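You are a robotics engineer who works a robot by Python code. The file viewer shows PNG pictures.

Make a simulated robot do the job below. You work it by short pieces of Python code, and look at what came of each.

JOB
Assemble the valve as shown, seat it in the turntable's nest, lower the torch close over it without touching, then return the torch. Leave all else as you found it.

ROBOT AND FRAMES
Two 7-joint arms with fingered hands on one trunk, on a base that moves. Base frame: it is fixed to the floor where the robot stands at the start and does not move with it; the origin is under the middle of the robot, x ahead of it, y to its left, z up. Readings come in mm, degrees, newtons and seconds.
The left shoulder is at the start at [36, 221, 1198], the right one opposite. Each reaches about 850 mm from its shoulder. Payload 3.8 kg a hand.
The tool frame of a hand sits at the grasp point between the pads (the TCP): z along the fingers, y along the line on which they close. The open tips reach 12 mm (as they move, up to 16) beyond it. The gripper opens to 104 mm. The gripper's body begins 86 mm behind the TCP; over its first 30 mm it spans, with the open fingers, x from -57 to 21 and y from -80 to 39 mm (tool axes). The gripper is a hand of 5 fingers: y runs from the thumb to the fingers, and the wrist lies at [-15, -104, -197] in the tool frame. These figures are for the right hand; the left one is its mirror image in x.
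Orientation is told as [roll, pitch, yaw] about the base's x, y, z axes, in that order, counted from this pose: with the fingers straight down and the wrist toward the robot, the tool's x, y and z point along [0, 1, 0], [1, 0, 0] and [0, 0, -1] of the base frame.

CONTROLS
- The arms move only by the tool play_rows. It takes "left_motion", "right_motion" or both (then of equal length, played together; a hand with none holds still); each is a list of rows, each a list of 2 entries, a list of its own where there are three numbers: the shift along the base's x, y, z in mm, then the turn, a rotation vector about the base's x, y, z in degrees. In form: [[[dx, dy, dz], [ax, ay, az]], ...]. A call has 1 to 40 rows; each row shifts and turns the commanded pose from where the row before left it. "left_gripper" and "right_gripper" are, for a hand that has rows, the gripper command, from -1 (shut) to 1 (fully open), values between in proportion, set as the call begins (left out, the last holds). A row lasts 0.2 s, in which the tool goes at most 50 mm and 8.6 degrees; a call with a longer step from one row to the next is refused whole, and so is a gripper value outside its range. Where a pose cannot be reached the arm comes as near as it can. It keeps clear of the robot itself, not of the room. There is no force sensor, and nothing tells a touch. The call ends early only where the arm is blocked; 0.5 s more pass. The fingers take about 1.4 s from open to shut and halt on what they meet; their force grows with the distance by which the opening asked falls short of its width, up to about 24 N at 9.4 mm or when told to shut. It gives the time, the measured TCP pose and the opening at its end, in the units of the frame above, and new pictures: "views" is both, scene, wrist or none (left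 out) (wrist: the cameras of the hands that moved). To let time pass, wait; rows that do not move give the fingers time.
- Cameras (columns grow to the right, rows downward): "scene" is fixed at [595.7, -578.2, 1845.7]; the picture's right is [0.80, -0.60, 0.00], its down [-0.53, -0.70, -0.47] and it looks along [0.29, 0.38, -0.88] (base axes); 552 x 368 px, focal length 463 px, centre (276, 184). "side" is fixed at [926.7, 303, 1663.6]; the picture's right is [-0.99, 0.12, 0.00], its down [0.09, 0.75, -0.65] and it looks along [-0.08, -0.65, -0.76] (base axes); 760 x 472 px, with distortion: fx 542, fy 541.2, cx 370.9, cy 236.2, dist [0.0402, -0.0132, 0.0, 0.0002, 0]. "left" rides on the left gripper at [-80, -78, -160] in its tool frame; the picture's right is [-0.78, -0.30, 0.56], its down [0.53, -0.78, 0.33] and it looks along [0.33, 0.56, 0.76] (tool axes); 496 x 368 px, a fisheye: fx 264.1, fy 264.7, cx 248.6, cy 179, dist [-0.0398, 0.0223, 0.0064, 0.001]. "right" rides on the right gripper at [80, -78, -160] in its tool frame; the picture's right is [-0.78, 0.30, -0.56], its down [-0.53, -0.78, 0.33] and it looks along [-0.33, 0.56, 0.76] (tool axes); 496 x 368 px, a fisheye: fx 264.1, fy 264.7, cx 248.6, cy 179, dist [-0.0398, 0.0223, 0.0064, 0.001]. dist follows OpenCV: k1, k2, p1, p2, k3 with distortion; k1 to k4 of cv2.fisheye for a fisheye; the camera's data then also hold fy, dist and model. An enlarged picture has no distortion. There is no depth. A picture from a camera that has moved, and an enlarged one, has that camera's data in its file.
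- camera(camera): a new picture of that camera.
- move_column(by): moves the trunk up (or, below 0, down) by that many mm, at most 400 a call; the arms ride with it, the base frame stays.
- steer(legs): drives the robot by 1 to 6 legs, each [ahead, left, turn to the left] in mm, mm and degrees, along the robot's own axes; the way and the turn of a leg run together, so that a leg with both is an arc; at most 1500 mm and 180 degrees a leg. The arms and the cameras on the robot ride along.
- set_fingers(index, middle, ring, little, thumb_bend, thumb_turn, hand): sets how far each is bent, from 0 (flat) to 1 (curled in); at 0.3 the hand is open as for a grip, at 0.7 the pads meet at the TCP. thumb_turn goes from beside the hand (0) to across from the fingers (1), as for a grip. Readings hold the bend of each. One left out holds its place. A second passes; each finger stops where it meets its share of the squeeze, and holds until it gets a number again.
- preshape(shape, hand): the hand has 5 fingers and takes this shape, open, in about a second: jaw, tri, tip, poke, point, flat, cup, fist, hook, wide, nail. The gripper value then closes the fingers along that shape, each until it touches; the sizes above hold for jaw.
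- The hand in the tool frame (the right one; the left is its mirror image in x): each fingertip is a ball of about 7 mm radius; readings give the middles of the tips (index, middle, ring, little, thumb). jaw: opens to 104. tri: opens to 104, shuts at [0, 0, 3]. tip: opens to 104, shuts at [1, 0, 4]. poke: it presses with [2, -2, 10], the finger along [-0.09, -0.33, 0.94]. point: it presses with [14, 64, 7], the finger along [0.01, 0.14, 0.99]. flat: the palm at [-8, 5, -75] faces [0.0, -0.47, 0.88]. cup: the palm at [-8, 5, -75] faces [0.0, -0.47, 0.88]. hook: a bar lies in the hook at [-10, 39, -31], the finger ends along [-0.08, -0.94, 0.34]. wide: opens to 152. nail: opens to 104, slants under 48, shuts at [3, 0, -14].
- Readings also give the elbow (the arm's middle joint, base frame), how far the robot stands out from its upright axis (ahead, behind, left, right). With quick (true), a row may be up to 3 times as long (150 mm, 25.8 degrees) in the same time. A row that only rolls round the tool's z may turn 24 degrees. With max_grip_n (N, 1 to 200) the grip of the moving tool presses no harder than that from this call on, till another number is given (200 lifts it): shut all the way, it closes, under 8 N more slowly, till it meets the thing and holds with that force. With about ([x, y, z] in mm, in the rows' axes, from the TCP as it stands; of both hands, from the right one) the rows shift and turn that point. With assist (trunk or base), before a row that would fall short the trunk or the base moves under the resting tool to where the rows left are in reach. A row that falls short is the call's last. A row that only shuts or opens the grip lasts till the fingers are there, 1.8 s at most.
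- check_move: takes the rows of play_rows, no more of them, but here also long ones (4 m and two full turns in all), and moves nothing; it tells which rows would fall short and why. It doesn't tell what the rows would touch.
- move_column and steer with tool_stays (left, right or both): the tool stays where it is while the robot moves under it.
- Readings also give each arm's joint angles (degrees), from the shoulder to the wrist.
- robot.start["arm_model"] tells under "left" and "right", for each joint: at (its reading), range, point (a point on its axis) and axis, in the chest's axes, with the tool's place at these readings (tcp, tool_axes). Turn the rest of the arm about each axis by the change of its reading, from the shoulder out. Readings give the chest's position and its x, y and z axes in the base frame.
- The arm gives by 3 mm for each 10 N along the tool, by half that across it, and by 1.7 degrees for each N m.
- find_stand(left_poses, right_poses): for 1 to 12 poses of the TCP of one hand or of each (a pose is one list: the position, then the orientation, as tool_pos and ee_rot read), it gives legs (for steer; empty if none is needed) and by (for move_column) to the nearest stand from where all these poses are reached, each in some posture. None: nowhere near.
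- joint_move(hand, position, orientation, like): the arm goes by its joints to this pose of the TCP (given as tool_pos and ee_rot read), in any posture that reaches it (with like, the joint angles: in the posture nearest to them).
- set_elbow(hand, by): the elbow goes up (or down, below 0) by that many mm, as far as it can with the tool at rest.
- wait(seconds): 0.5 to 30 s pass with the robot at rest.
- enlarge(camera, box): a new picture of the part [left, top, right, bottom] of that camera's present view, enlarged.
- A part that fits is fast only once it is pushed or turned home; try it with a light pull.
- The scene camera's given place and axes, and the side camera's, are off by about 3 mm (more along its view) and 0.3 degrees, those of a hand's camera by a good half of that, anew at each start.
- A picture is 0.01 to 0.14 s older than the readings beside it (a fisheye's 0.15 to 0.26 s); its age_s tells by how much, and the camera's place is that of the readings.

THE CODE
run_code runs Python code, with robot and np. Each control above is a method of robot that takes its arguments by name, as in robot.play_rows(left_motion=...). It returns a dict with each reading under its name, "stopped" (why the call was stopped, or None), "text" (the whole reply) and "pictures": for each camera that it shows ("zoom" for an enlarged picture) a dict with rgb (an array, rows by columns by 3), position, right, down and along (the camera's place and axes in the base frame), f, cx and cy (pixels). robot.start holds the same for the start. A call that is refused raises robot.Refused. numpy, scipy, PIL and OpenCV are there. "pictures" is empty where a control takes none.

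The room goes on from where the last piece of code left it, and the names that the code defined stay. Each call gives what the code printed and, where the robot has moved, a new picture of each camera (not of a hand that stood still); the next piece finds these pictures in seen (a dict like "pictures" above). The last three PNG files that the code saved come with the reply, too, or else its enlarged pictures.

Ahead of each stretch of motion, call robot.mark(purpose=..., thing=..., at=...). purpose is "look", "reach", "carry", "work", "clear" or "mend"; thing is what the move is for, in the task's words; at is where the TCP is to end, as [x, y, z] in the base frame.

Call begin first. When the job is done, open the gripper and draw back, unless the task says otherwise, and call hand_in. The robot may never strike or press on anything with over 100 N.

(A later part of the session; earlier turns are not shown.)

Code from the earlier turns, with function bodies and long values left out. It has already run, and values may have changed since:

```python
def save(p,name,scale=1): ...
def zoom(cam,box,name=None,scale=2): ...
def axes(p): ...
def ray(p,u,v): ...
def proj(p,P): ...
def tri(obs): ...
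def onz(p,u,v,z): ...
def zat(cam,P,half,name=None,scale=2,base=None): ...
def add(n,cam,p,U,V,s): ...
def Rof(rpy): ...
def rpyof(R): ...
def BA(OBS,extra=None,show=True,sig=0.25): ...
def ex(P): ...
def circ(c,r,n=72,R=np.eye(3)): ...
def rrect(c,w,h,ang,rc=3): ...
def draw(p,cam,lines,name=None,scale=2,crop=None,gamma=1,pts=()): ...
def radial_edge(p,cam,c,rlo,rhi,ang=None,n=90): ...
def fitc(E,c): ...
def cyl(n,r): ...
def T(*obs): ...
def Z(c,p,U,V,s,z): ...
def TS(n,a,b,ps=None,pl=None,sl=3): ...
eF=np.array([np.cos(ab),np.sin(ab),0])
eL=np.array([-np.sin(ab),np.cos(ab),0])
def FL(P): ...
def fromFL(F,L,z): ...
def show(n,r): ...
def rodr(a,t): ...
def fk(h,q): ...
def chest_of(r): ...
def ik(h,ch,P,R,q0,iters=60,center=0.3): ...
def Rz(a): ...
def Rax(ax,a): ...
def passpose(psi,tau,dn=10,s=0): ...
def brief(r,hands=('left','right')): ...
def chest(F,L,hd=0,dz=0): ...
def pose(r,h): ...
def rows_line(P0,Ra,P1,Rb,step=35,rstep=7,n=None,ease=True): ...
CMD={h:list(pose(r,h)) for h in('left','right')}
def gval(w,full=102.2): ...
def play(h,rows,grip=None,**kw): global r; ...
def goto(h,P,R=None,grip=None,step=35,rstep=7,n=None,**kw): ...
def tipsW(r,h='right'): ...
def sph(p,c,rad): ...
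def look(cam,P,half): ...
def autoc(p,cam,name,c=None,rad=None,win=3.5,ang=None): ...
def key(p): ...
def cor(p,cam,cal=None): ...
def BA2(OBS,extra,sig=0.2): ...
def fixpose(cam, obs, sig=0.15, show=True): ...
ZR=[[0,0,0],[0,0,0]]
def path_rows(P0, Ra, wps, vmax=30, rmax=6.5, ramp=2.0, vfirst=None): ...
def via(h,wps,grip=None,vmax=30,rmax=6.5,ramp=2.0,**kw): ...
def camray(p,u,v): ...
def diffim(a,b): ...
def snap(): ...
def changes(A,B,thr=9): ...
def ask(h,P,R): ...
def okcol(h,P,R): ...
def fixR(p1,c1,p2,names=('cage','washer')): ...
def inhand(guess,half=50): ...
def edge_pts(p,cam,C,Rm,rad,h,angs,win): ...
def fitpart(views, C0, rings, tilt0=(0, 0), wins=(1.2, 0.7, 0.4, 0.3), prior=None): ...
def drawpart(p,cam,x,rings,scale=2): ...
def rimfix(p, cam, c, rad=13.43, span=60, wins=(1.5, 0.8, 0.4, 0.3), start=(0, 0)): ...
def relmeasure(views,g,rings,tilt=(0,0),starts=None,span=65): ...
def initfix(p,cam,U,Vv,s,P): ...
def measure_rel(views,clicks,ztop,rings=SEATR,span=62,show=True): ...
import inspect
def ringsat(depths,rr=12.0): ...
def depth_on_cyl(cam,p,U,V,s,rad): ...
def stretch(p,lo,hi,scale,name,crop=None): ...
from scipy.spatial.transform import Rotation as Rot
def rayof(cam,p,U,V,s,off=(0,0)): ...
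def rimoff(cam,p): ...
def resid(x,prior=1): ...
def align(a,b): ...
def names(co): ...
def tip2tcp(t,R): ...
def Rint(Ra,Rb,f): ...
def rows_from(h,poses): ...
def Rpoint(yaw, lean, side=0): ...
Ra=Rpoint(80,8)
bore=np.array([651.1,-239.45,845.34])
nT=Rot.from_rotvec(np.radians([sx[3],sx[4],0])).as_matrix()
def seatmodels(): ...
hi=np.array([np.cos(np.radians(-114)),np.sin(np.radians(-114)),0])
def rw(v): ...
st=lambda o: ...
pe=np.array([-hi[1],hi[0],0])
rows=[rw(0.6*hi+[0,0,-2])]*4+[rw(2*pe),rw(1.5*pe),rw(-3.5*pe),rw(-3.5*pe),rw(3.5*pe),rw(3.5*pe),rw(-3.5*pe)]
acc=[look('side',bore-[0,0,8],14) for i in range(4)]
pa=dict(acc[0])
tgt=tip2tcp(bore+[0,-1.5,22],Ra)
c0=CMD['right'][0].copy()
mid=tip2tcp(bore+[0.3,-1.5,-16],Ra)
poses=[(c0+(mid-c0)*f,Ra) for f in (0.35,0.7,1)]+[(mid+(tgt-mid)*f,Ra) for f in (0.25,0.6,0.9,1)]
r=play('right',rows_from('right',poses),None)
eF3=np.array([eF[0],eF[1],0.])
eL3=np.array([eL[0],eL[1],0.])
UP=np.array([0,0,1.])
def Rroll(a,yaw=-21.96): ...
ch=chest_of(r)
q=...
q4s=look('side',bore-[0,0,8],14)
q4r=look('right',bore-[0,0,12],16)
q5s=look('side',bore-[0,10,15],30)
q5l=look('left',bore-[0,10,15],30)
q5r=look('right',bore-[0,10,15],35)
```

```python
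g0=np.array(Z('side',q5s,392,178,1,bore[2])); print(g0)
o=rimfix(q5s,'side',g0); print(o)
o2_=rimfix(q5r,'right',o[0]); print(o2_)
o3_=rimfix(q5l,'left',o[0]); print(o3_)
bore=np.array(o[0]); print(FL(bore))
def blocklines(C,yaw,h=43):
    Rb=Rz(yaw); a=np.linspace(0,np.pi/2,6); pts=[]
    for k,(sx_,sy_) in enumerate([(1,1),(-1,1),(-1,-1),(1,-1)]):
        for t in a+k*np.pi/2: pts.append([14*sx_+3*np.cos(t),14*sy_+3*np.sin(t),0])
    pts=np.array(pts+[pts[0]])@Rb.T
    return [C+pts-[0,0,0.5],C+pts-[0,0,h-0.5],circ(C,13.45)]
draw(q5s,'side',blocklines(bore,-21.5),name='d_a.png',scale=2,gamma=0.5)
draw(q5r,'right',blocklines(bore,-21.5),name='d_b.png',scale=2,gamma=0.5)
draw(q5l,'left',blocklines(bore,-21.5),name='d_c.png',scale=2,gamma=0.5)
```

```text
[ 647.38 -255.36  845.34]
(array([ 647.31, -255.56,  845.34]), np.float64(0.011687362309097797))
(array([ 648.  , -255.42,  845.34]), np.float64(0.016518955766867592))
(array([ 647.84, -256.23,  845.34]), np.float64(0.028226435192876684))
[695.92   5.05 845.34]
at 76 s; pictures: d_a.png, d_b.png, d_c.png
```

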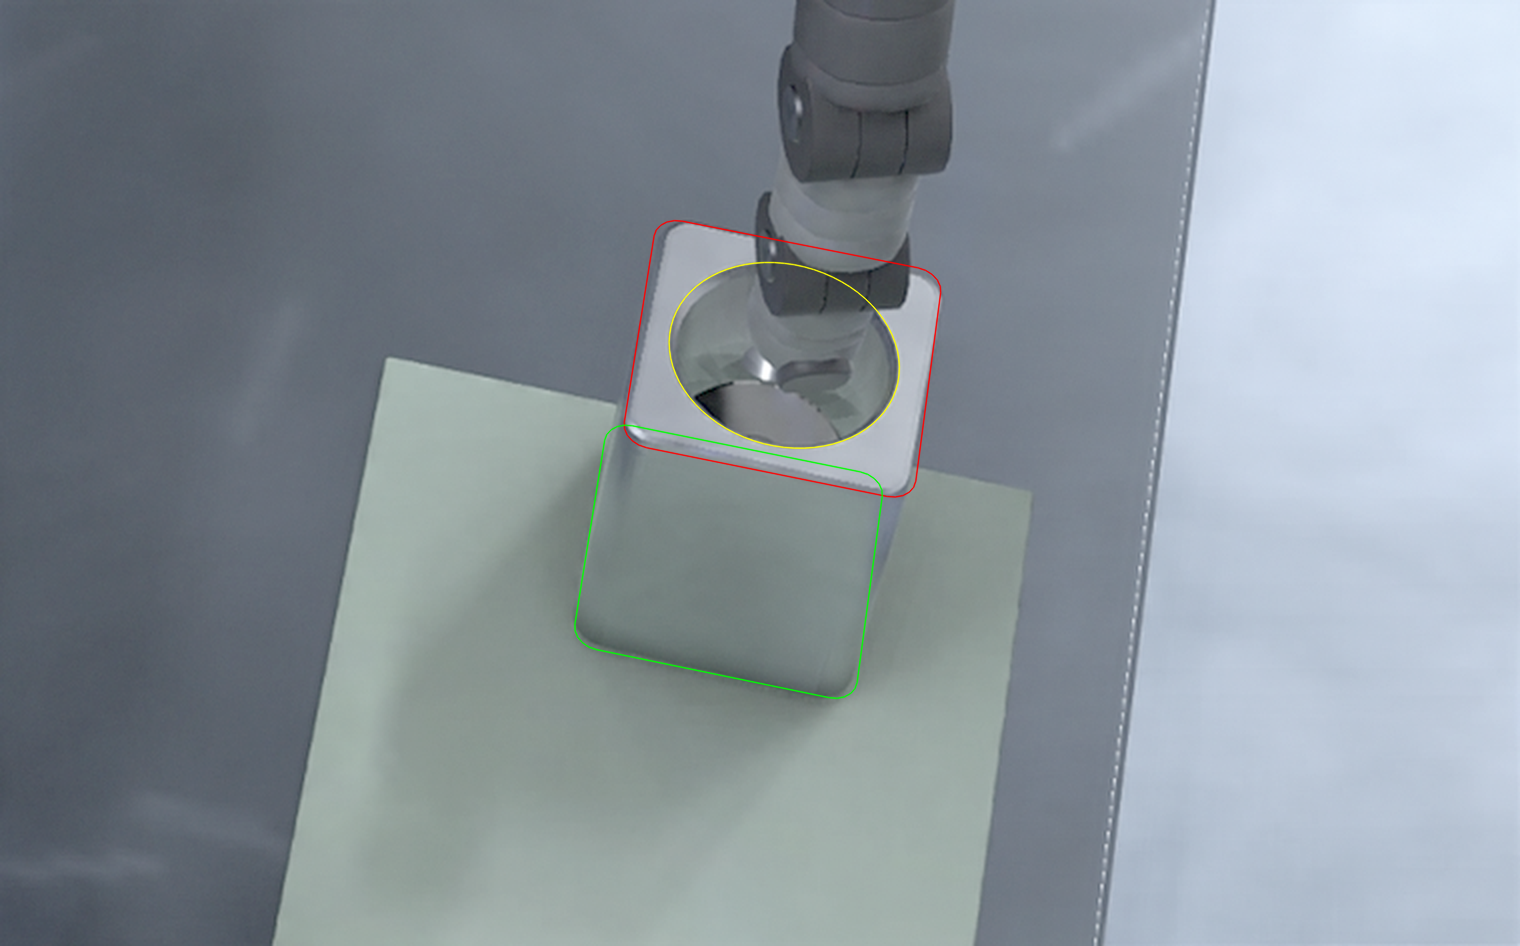

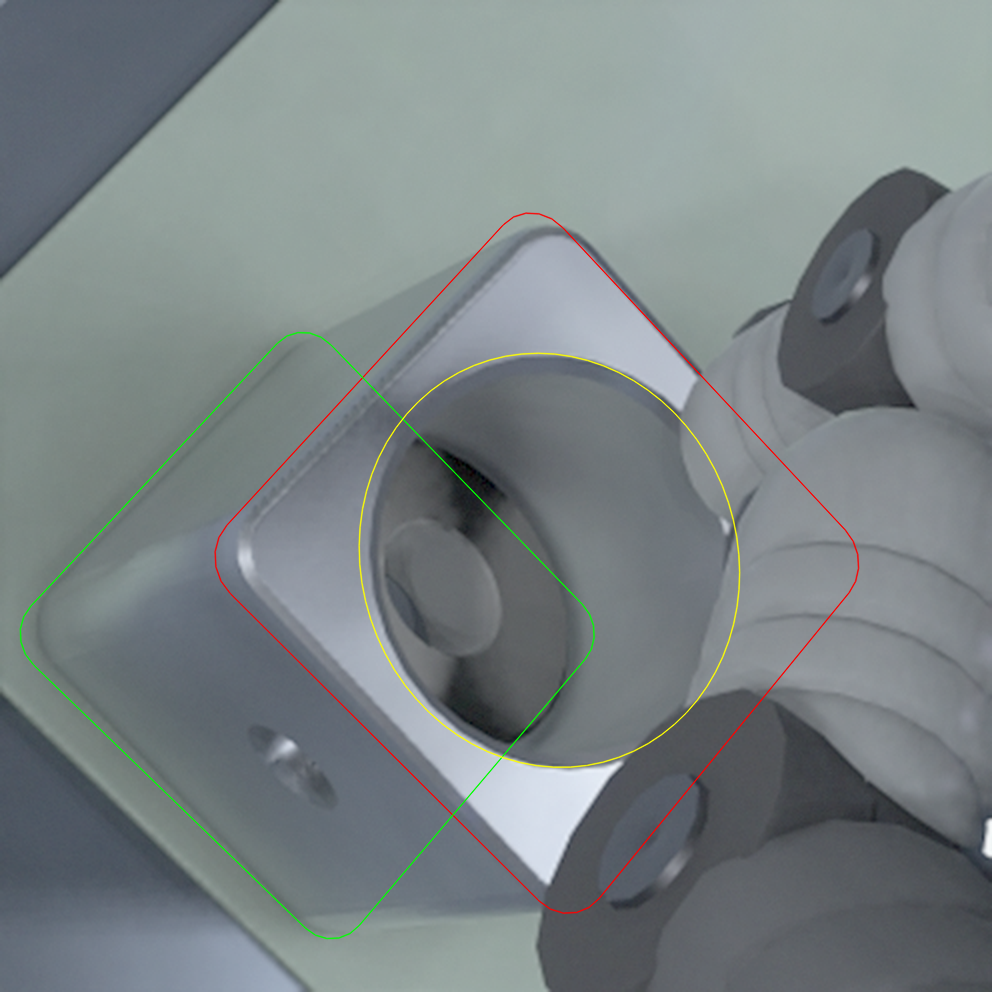

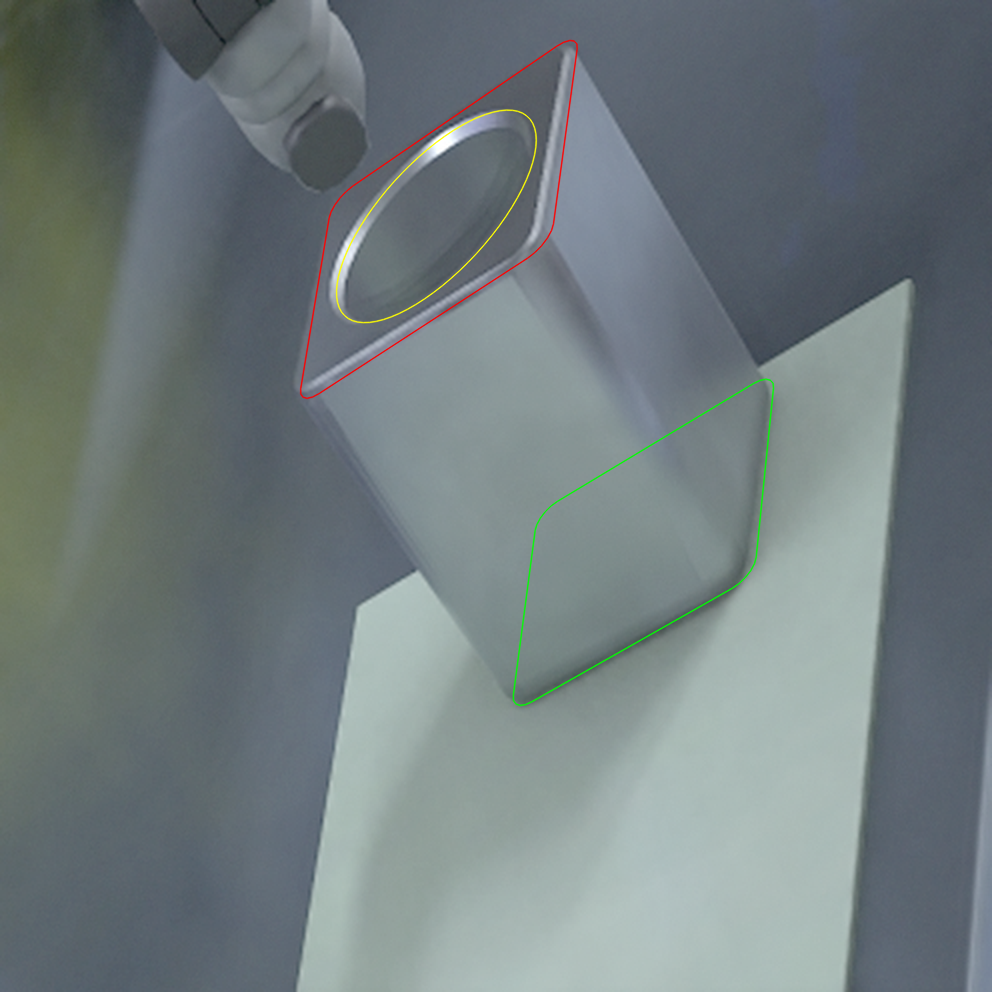

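```python
bore=np.array([647.5,-255.6,845.34]); ZM=802.4
A0=56; Rg=Rroll(A0); Gp=np.array([bore[0],bore[1],ZM+27.5])-3*eL3
pre=Gp-50*Rg[:,2]
HANDPTS={'tri':np.array([[9,38,4,7],[-9,38,4,7],[0,-38,3,8],[9,50,-25,9],[-9,50,-25,9],[-27,20,-42,9],[-44,20,-52,9],[-44,-5,-62,8],[-50,10,-90,10],[80,-78,-160,25],[-15,-104,-197,45],[15,-50,-50,12]],float)}
def boxdist(P,C,yaw=-22,h=43):
    d=Rz(-yaw)@(P-(C-[0,0,h/2])); return np.linalg.norm(np.maximum(np.abs(d)-[17,17,h/2],0))
def simpath(P_,R_,rows,pts):
    out=[]
    for dp,dr in rows:
        P_=P_+dp; R_=Rot.from_rotvec(np.radians(dr)).as_matrix()@R_
        W=P_+pts[:,:3]@R_.T
        out.append((round(min(W[:,2]-pts[:,3]-ZM),0),round(min(boxdist(w,bore)-rr_ for w,rr_ in zip(W,pts[:,3])),0)))
    return out
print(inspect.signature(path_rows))
c0,Rc=CMD['right']
n=15; poses=[]
for i in range(1,n+1):
    f=i/n; f=0.75*f+0.25*(0.5-0.5*np.cos(np.pi*f))
    poses.append((c0+(pre-c0)*f+UP*18*np.sin(np.pi*f),Rint(Rc,Rg,f)))
rows=rows_from('right',poses); print(max(np.linalg.norm(x[1]) for x in rows))
op=HANDPTS['tri'].copy(); op[:3,1]=[60,60,-60]
print(simpath(c0,Rc,rows,op)); print(simpath(c0,Rc,rows,HANDPTS['tri']))
print(robot.check_move(right_motion=rows)['text'][:300])
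```

```text
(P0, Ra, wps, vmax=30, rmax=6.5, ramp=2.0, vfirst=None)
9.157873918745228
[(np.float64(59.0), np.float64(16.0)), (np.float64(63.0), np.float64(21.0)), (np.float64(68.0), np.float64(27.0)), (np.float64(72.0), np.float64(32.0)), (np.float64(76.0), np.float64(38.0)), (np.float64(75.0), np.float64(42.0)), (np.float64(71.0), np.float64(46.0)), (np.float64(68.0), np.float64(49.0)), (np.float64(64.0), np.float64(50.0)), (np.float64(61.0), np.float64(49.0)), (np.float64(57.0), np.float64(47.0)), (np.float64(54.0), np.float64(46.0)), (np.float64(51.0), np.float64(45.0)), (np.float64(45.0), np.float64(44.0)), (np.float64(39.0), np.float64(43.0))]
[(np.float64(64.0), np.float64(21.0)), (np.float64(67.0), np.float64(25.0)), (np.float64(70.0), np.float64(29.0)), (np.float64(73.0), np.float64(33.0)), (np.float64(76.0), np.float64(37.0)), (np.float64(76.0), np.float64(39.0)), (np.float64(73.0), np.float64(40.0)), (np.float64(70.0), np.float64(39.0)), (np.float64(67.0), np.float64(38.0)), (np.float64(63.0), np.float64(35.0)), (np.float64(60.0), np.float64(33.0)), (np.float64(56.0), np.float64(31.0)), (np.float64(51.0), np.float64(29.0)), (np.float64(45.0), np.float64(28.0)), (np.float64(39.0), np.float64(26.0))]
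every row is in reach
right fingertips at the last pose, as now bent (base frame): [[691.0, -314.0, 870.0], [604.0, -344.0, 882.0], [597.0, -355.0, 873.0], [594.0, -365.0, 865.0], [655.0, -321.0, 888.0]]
at 76 s; pictures: scene, side
```

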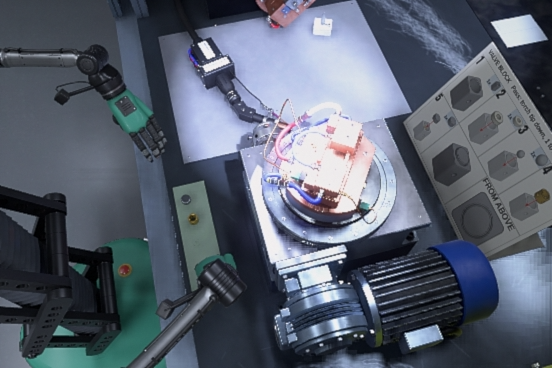

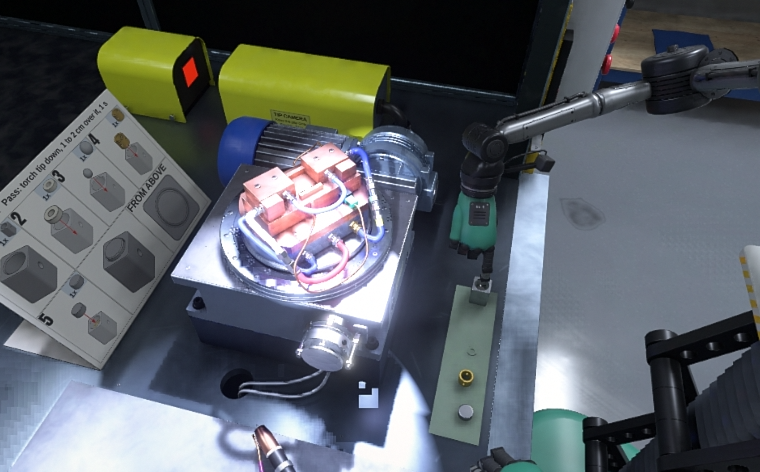

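```python
robot.mark(purpose='mend',thing='valve block',at=[float(v) for v in Gp])
r=robot.preshape(shape='tri',hand='right')
n=17; poses=[]
for i in range(1,n+1):
    f=i/n; f=0.8*f+0.2*(0.5-0.5*np.cos(np.pi*f))
    poses.append((c0+(pre-c0)*f+UP*14*np.sin(np.pi*f),Rint(Rc,Rg,f)))
poses+=[(Gp-38*Rg[:,2],Rg),(Gp-28*Rg[:,2],Rg),(Gp-22*Rg[:,2],Rg)]
r=play('right',rows_from('right',poses),gval(58),max_grip_n=22)
print(np.round(tipsW(r)-[0,0,ZM],1))
v1=look('side',bore-[0,30,10],55); v2=look('left',bore-[0,30,10],55)
```

```text
t 81.6 stop None | cmd [ 639.56 -275.3   842.2 ] [ 56.     0.   -21.96] | read [ 639.2 -275.8  842.3] [56.0, 0.0, -21.7] gap 59.0
 tips [[8.8, 36.2, 3.8], [-8.6, 36.9, 4.2], [-24.9, -7.1, -55.9], [-37.4, -9.0, -61.7], [0.3, -36.7, 3.5]] q [-9.2, 46.8, -23.7, 88.6, 126.9, -27.2, -31.5]
[[ 675.8 -281.7   45.1]
 [ 673.  -290.7   30.4]
 [ 610.3 -329.2   50.5]
 [ 604.2 -339.4   43.4]
 [ 606.2 -259.4   38.2]]
at 82 s; pictures: scene, right, side, 441_zoom.png, 443_zoom.png
```

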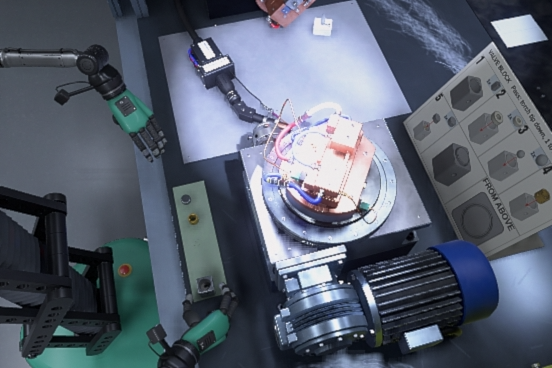

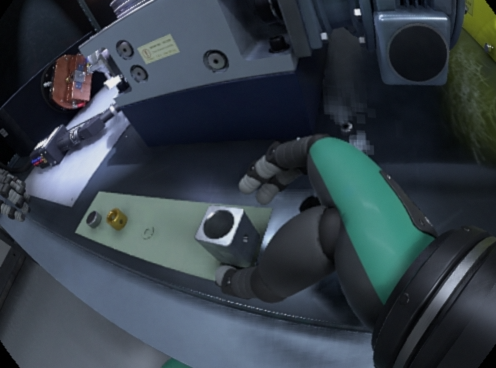

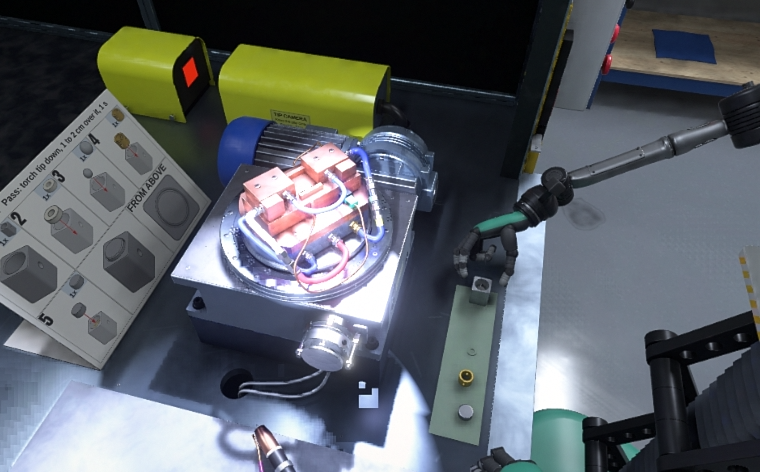

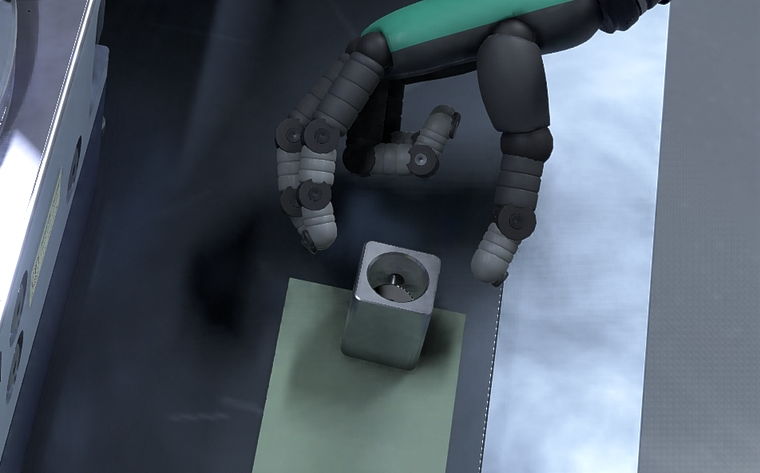

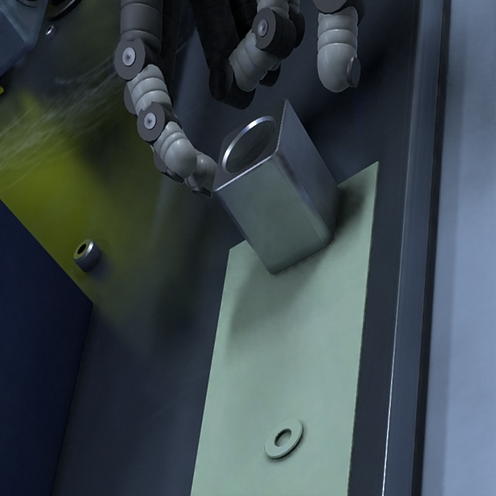

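```python
Pk=T(('side',v1,358,160,1),('left',v2,236,92,1)); print(Pk)
Pk=np.array(Pk[0] if isinstance(Pk,tuple) else Pk)
Pt,Rt=np.array(r['right_tool_pos']),Rof(r['right_ee_rot'])
print(Rt.T@(Pk-Pt), Pk[2]-ZM)
v3=look('scene',bore-[10,40,10],70)
```

```text
(array([ 644.72, -328.99,  834.68]), [0.02, 0.02])
[-32.82  24.79 -35.02] 32.27876108707255
at 82 s; pictures: 445_zoom.png
```

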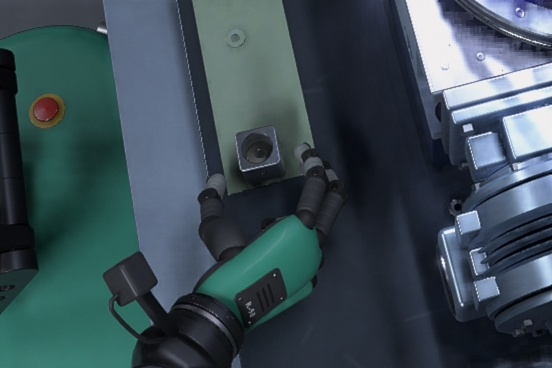

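```python
r=play('right',rows_from('right',[(Gp-12*Rg[:,2],Rg),(Gp-4*Rg[:,2],Rg),(Gp,Rg)]),gval(46))
r=play('right',[ZR],-1,max_grip_n=22)
print(np.round(tipsW(r)-[0,0,ZM],1))
v1=look('side',bore-[0,10,10],35); v2=look('left',bore-[0,10,10],35); v3=look('right',bore-[0,0,10],45)
```

```text
t 82.6 stop None | cmd [ 646.38 -258.38  829.9 ] [ 56.     0.   -21.96] | read [ 646.4 -258.7  830. ] [56.1, -0.1, -21.7] gap 46.0
 tips [[8.7, 30.3, 3.9], [-9.8, 30.0, 3.6], [-25.0, -7.0, -54.8], [-35.9, -8.2, -62.1], [-0.9, -30.4, 2.7]] q [-7.1, 44.6, -27.0, 86.8, 126.9, -25.5, -33.1]
t 84.1 stop None | cmd [ 646.38 -258.38  829.9 ] [ 56.     0.   -21.96] | read [ 646.1 -258.5  829.9] [56.0, 0.0, -21.8] gap 27.4
 tips [[8.5, 21.2, 3.1], [-8.8, 21.5, 4.3], [-23.8, -6.6, -59.6], [-36.1, -6.9, -66.4], [0.5, -22.3, 3.2]] q [-7.2, 44.6, -27.0, 86.9, 126.9, -25.4, -33.1]
[[ 668.5 -259.6   32.8]
 [ 665.6 -267.7   17.8]
 [ 616.7 -314.3   41.1]
 [ 611.8 -325.8   34.7]
 [ 626.5 -247.5   26.1]]
at 84 s; pictures: scene, right, side, 448_zoom.png, 450_zoom.png, 452_zoom.png
```

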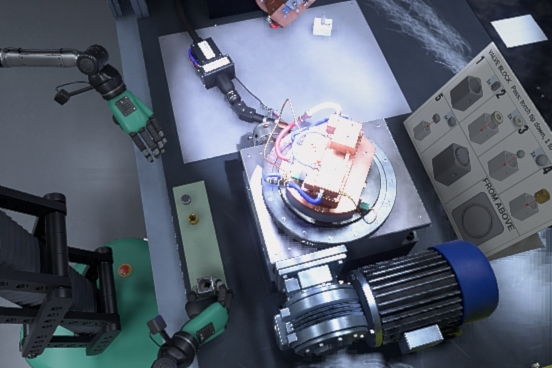

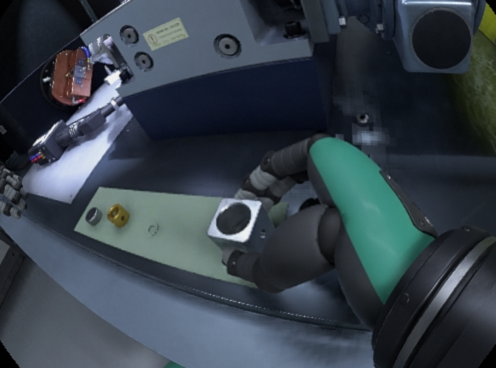

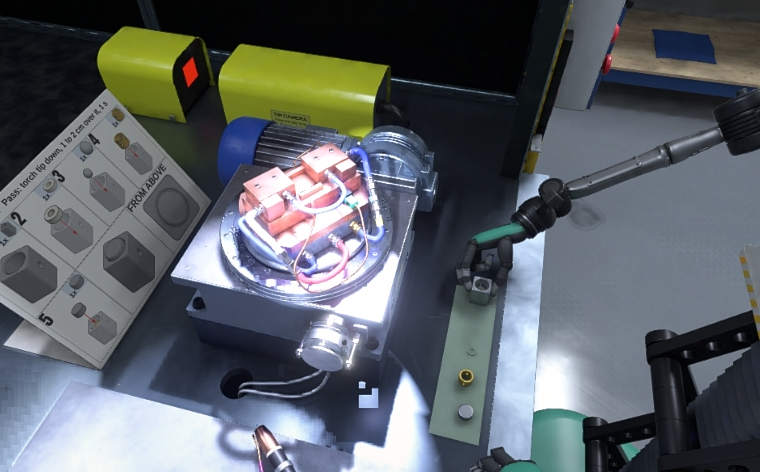

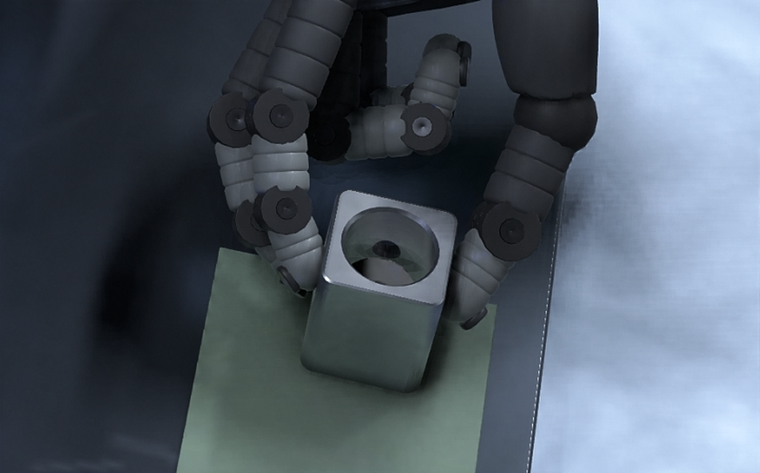

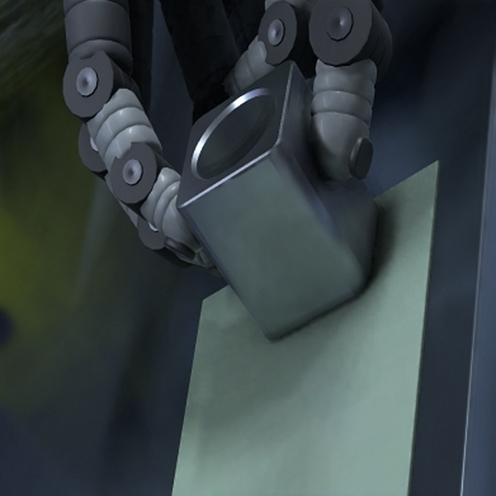

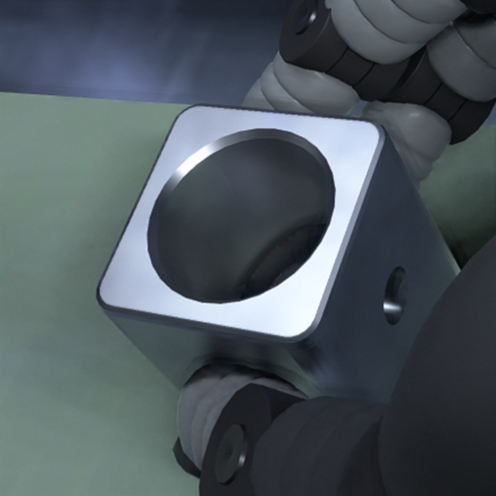

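```python
cor8=np.array([bore+17*i*eF3+17*j*eL3-UP*k for i in(-1,1) for j in(-1,1) for k in(0,43)])
BT=(cor8-Gp)@Rg      # block corners in the tool frame
MOUTH=Rg.T@(bore-Gp); BAX=Rg.T@UP
def tiltpose(t,gap,L,F=700):
    R_=Rroll(A0-t); low=(BT@R_.T)[:,2].min()
    return np.array(fromFL(F,L,ZM+gap-low)),R_
L0,F0=FL(Gp)[1],FL(Gp)[0]
poses=[(Gp+[0,0,4],Rg),(Gp+[0,0,9],Rg)]
ts=[3,9,16,23,30,37,44,51,58,65,72,79,86,92,97,101,104,105]
for t in ts:
    gap=np.interp(t,[0,60,95],[11,7,2.5]); f=min(1,t/90)
    poses.append(tiltpose(t,gap,L0+(30-L0)*f,F0+(700-F0)*f))
rows=rows_from('right',poses)
more=rows_from('right',poses+[tiltpose(t,2.5,30) for t in (112,118,124,130)])
print(robot.check_move(right_motion=more)['text'][:300])
for t in (105,124,130):
    P_,R_=tiltpose(t,2.5,30); print(t,np.round(FL(P_)),'cam',np.round(FL(P_+R_@[80,-78,-160])),'wrist',np.round(FL(P_+R_@[-15,-104,-197])),'index',np.round(FL(P_+R_@[17.5,22,4])))
robot.mark(purpose='mend',thing='white seat',at=[float(v) for v in poses[-1][0]])
r=play('right',rows,None)
Pm=np.array(r['right_tool_pos'])+Rof(r['right_ee_rot'])@MOUTH
v3=look('right',Pm,45); v2=look('left',Pm,45); v1=look('side',Pm,50)
```

```text
every row is in reach
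right fingertips at the last pose, as now bent (base frame): [[681.0, -244.0, 820.0], [678.0, -249.0, 838.0], [673.0, -185.0, 870.0], [675.0, -182.0, 883.0], [639.0, -229.0, 829.0]]
105 [700.  30. 828.] cam [622. 203. 873.] wrist [596. 169. 969.] index [722.  38. 812.]
124 [700.  30. 830.] cam [622. 208. 816.] wrist [596. 207. 918.] index [722.  33. 812.]
130 [700.  30. 830.] cam [622. 206. 797.] wrist [596. 215. 899.] index [722.  31. 812.]
t 89.0 stop None | cmd [ 660.43 -233.95  828.21] [-49.     0.   -21.96] | read [ 661.4 -235.6  827.8] [-48.9, 0.3, -21.8] gap 26.5
 tips [[9.1, 20.7, 3.9], [-8.8, 21.5, 4.3], [-24.8, -3.6, -66.1], [-36.3, -6.1, -70.3], [0.4, -21.7, 3.1]] q [11.6, 11.9, -55.6, 85.9, -41.5, -93.1, 38.2]
at 89 s; pictures: scene, right, side, 457_zoom.png, 459_zoom.png, 460_zoom.png
```

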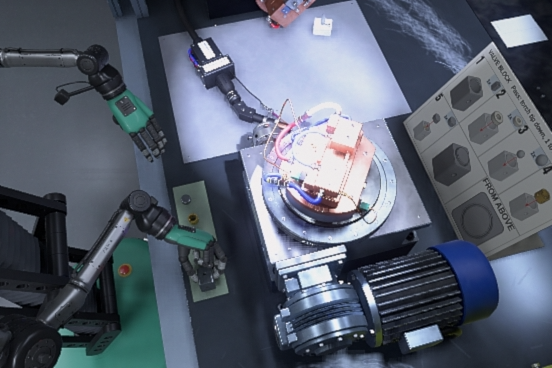

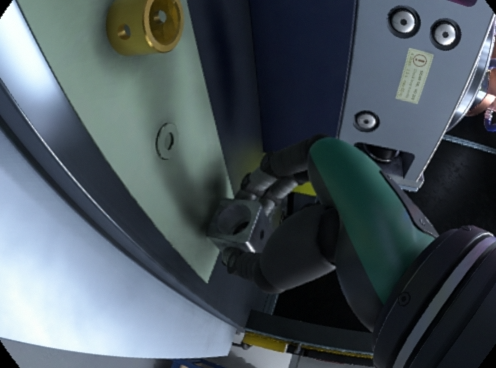

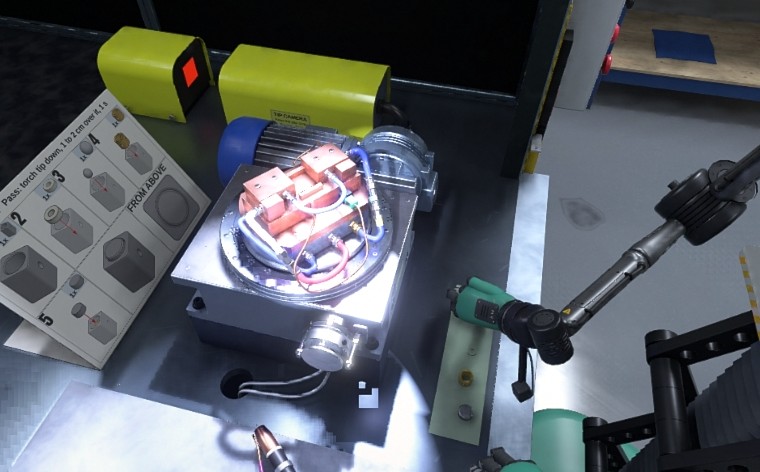

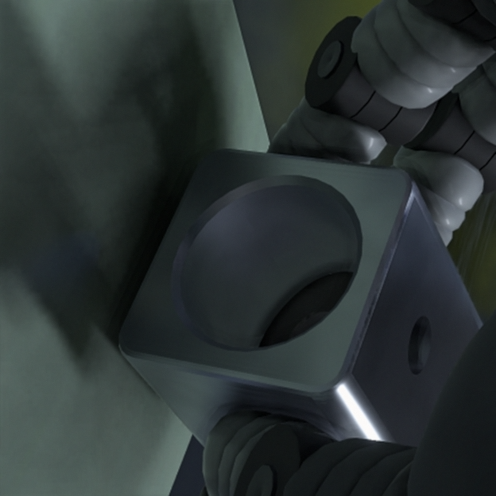

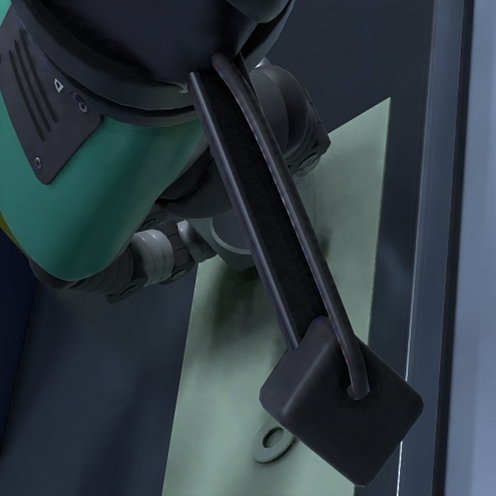

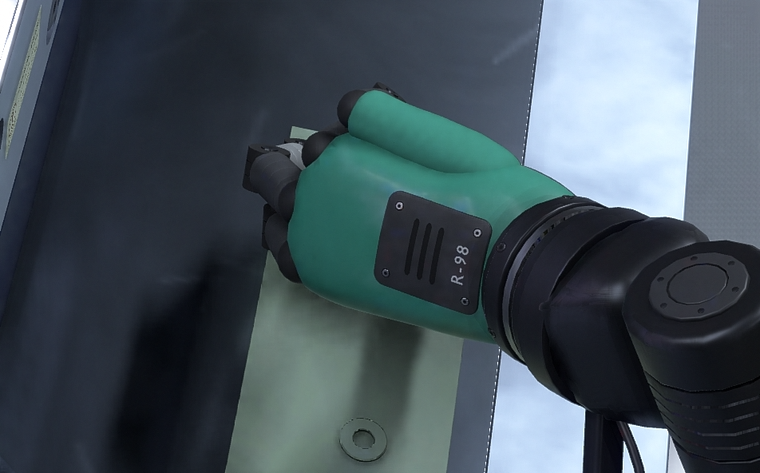

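```python
poses=[tiltpose(t,2.5,30) for t in (109,114,119,123,124)]
r=play('right',rows_from('right',poses)+[ZR],None)
Pm=np.array(r['right_tool_pos'])+Rof(r['right_ee_rot'])@MOUTH
v3=look('right',Pm,40); v2=look('left',Pm,60)
stretch(v3,0,110,2,'d_a.png'); stretch(v2,0,140,2,'d_b.png')
```

```text
t 90.3 stop None | cmd [ 660.43 -233.95  830.11] [-68.     0.   -21.96] | read [ 660.4 -235.   830.8] [-68.1, 0.2, -22.1] gap 26.5
 tips [[9.1, 20.7, 3.9], [-8.8, 21.5, 4.3], [-24.8, -3.6, -66.1], [-36.3, -6.1, -70.3], [0.4, -21.7, 3.1]] q [16.6, 3.7, -61.9, 67.4, -51.4, -100.4, 35.6]
at 90 s; pictures: scene, right, side, d_a.png, d_b.png
```

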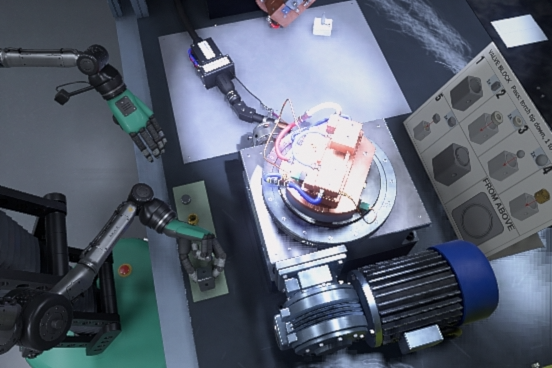

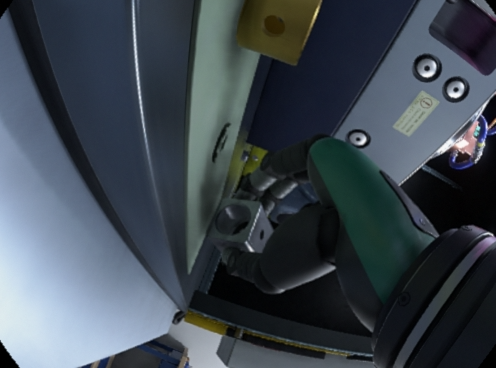

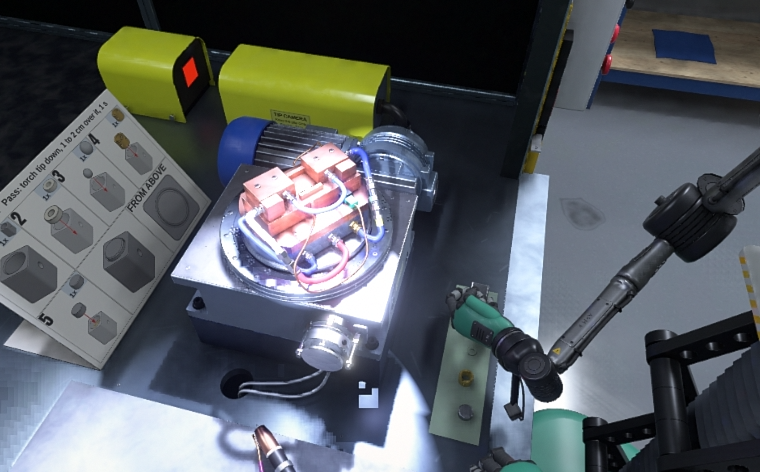

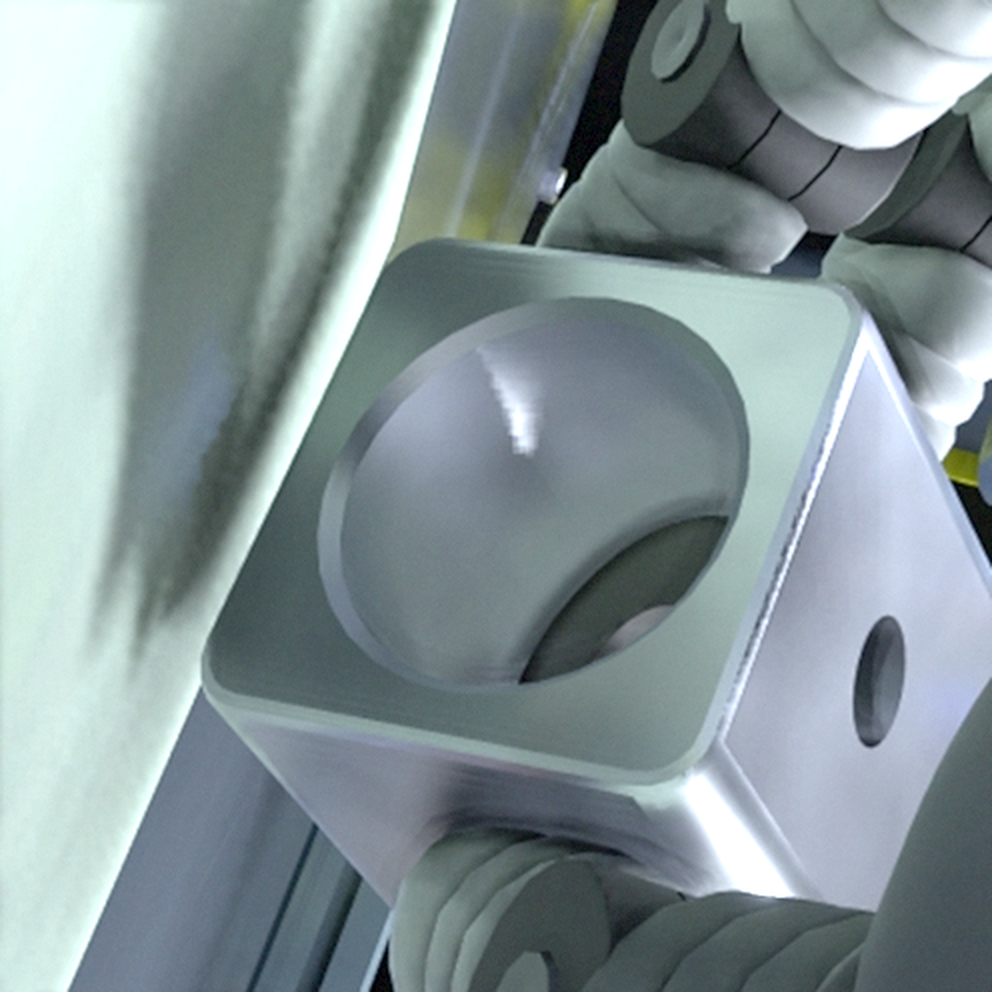

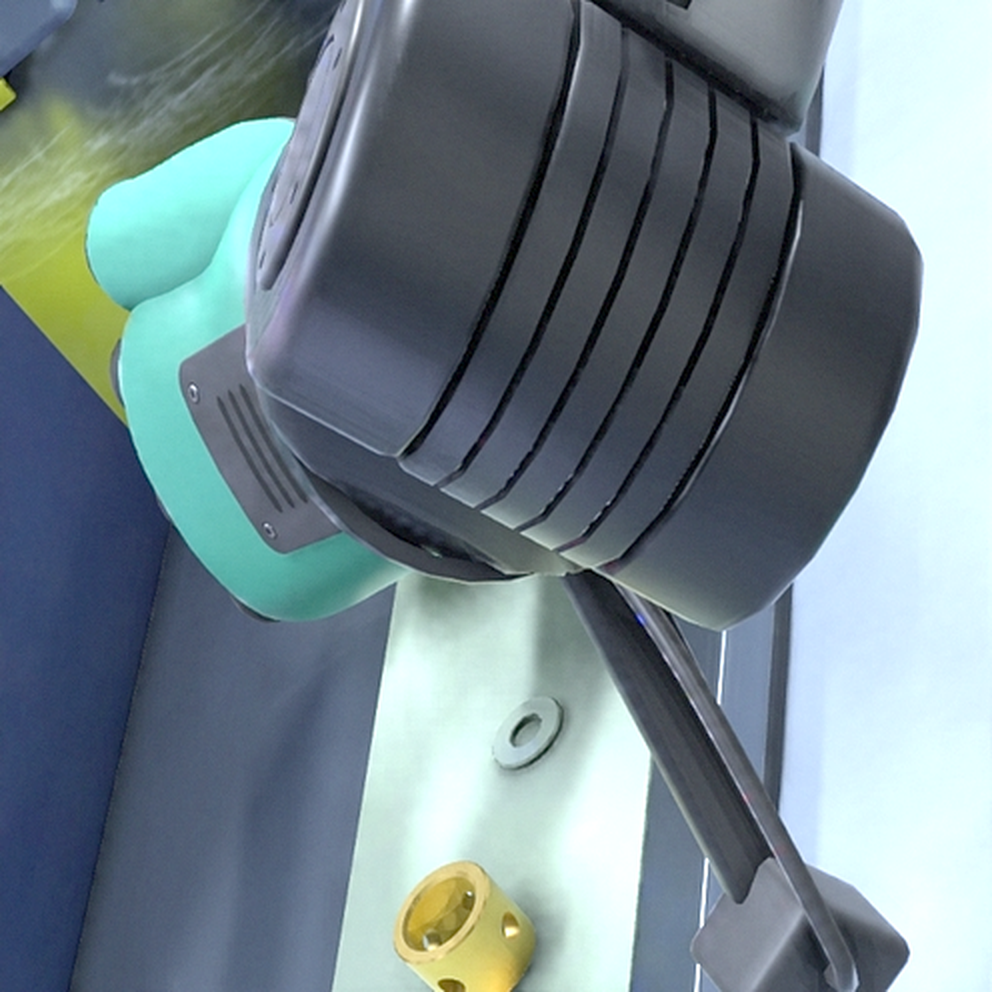

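```python
def upright(p,rd):
    Pt,Rt=np.array(rd['right_tool_pos']),Rof(rd['right_ee_rot'])
    M=Rg@Rt.T
    q=dict(p); q['position']=list(Gp+M@(np.array(p['position'])-Pt))
    for k in('right','down','along'): q[k]=list(M@np.array(p[k]))
    return q
acc=[look('right',Pm,30) for i in range(4)]
pa=dict(acc[0]); pa['rgb']=np.clip(np.mean([x['rgb'] for x in acc],0)*2.2,0,255).astype(np.uint8)
u1=upright(pa,r)
o=rimfix(u1,'right',bore,wins=(3,1.5,0.8,0.4)); print(o)
C_=np.array(o[0])
draw(u1,'right',blocklines(C_,-22)+[circ(C_-[0,0,26],11.7),circ(C_+[0.54,1.33,-23.07],11.7,R=nT),circ(C_-[0,0,22],11.7)],name='d_a.png',scale=2.5,gamma=0.8)
draw(u1,'right',[],name='d_b.png',scale=2.5,gamma=0.8)
```

```text
(array([ 646.82, -253.73,  845.34]), np.float64(0.08368095991554843))
at 90 s; pictures: d_a.png, d_b.png
```

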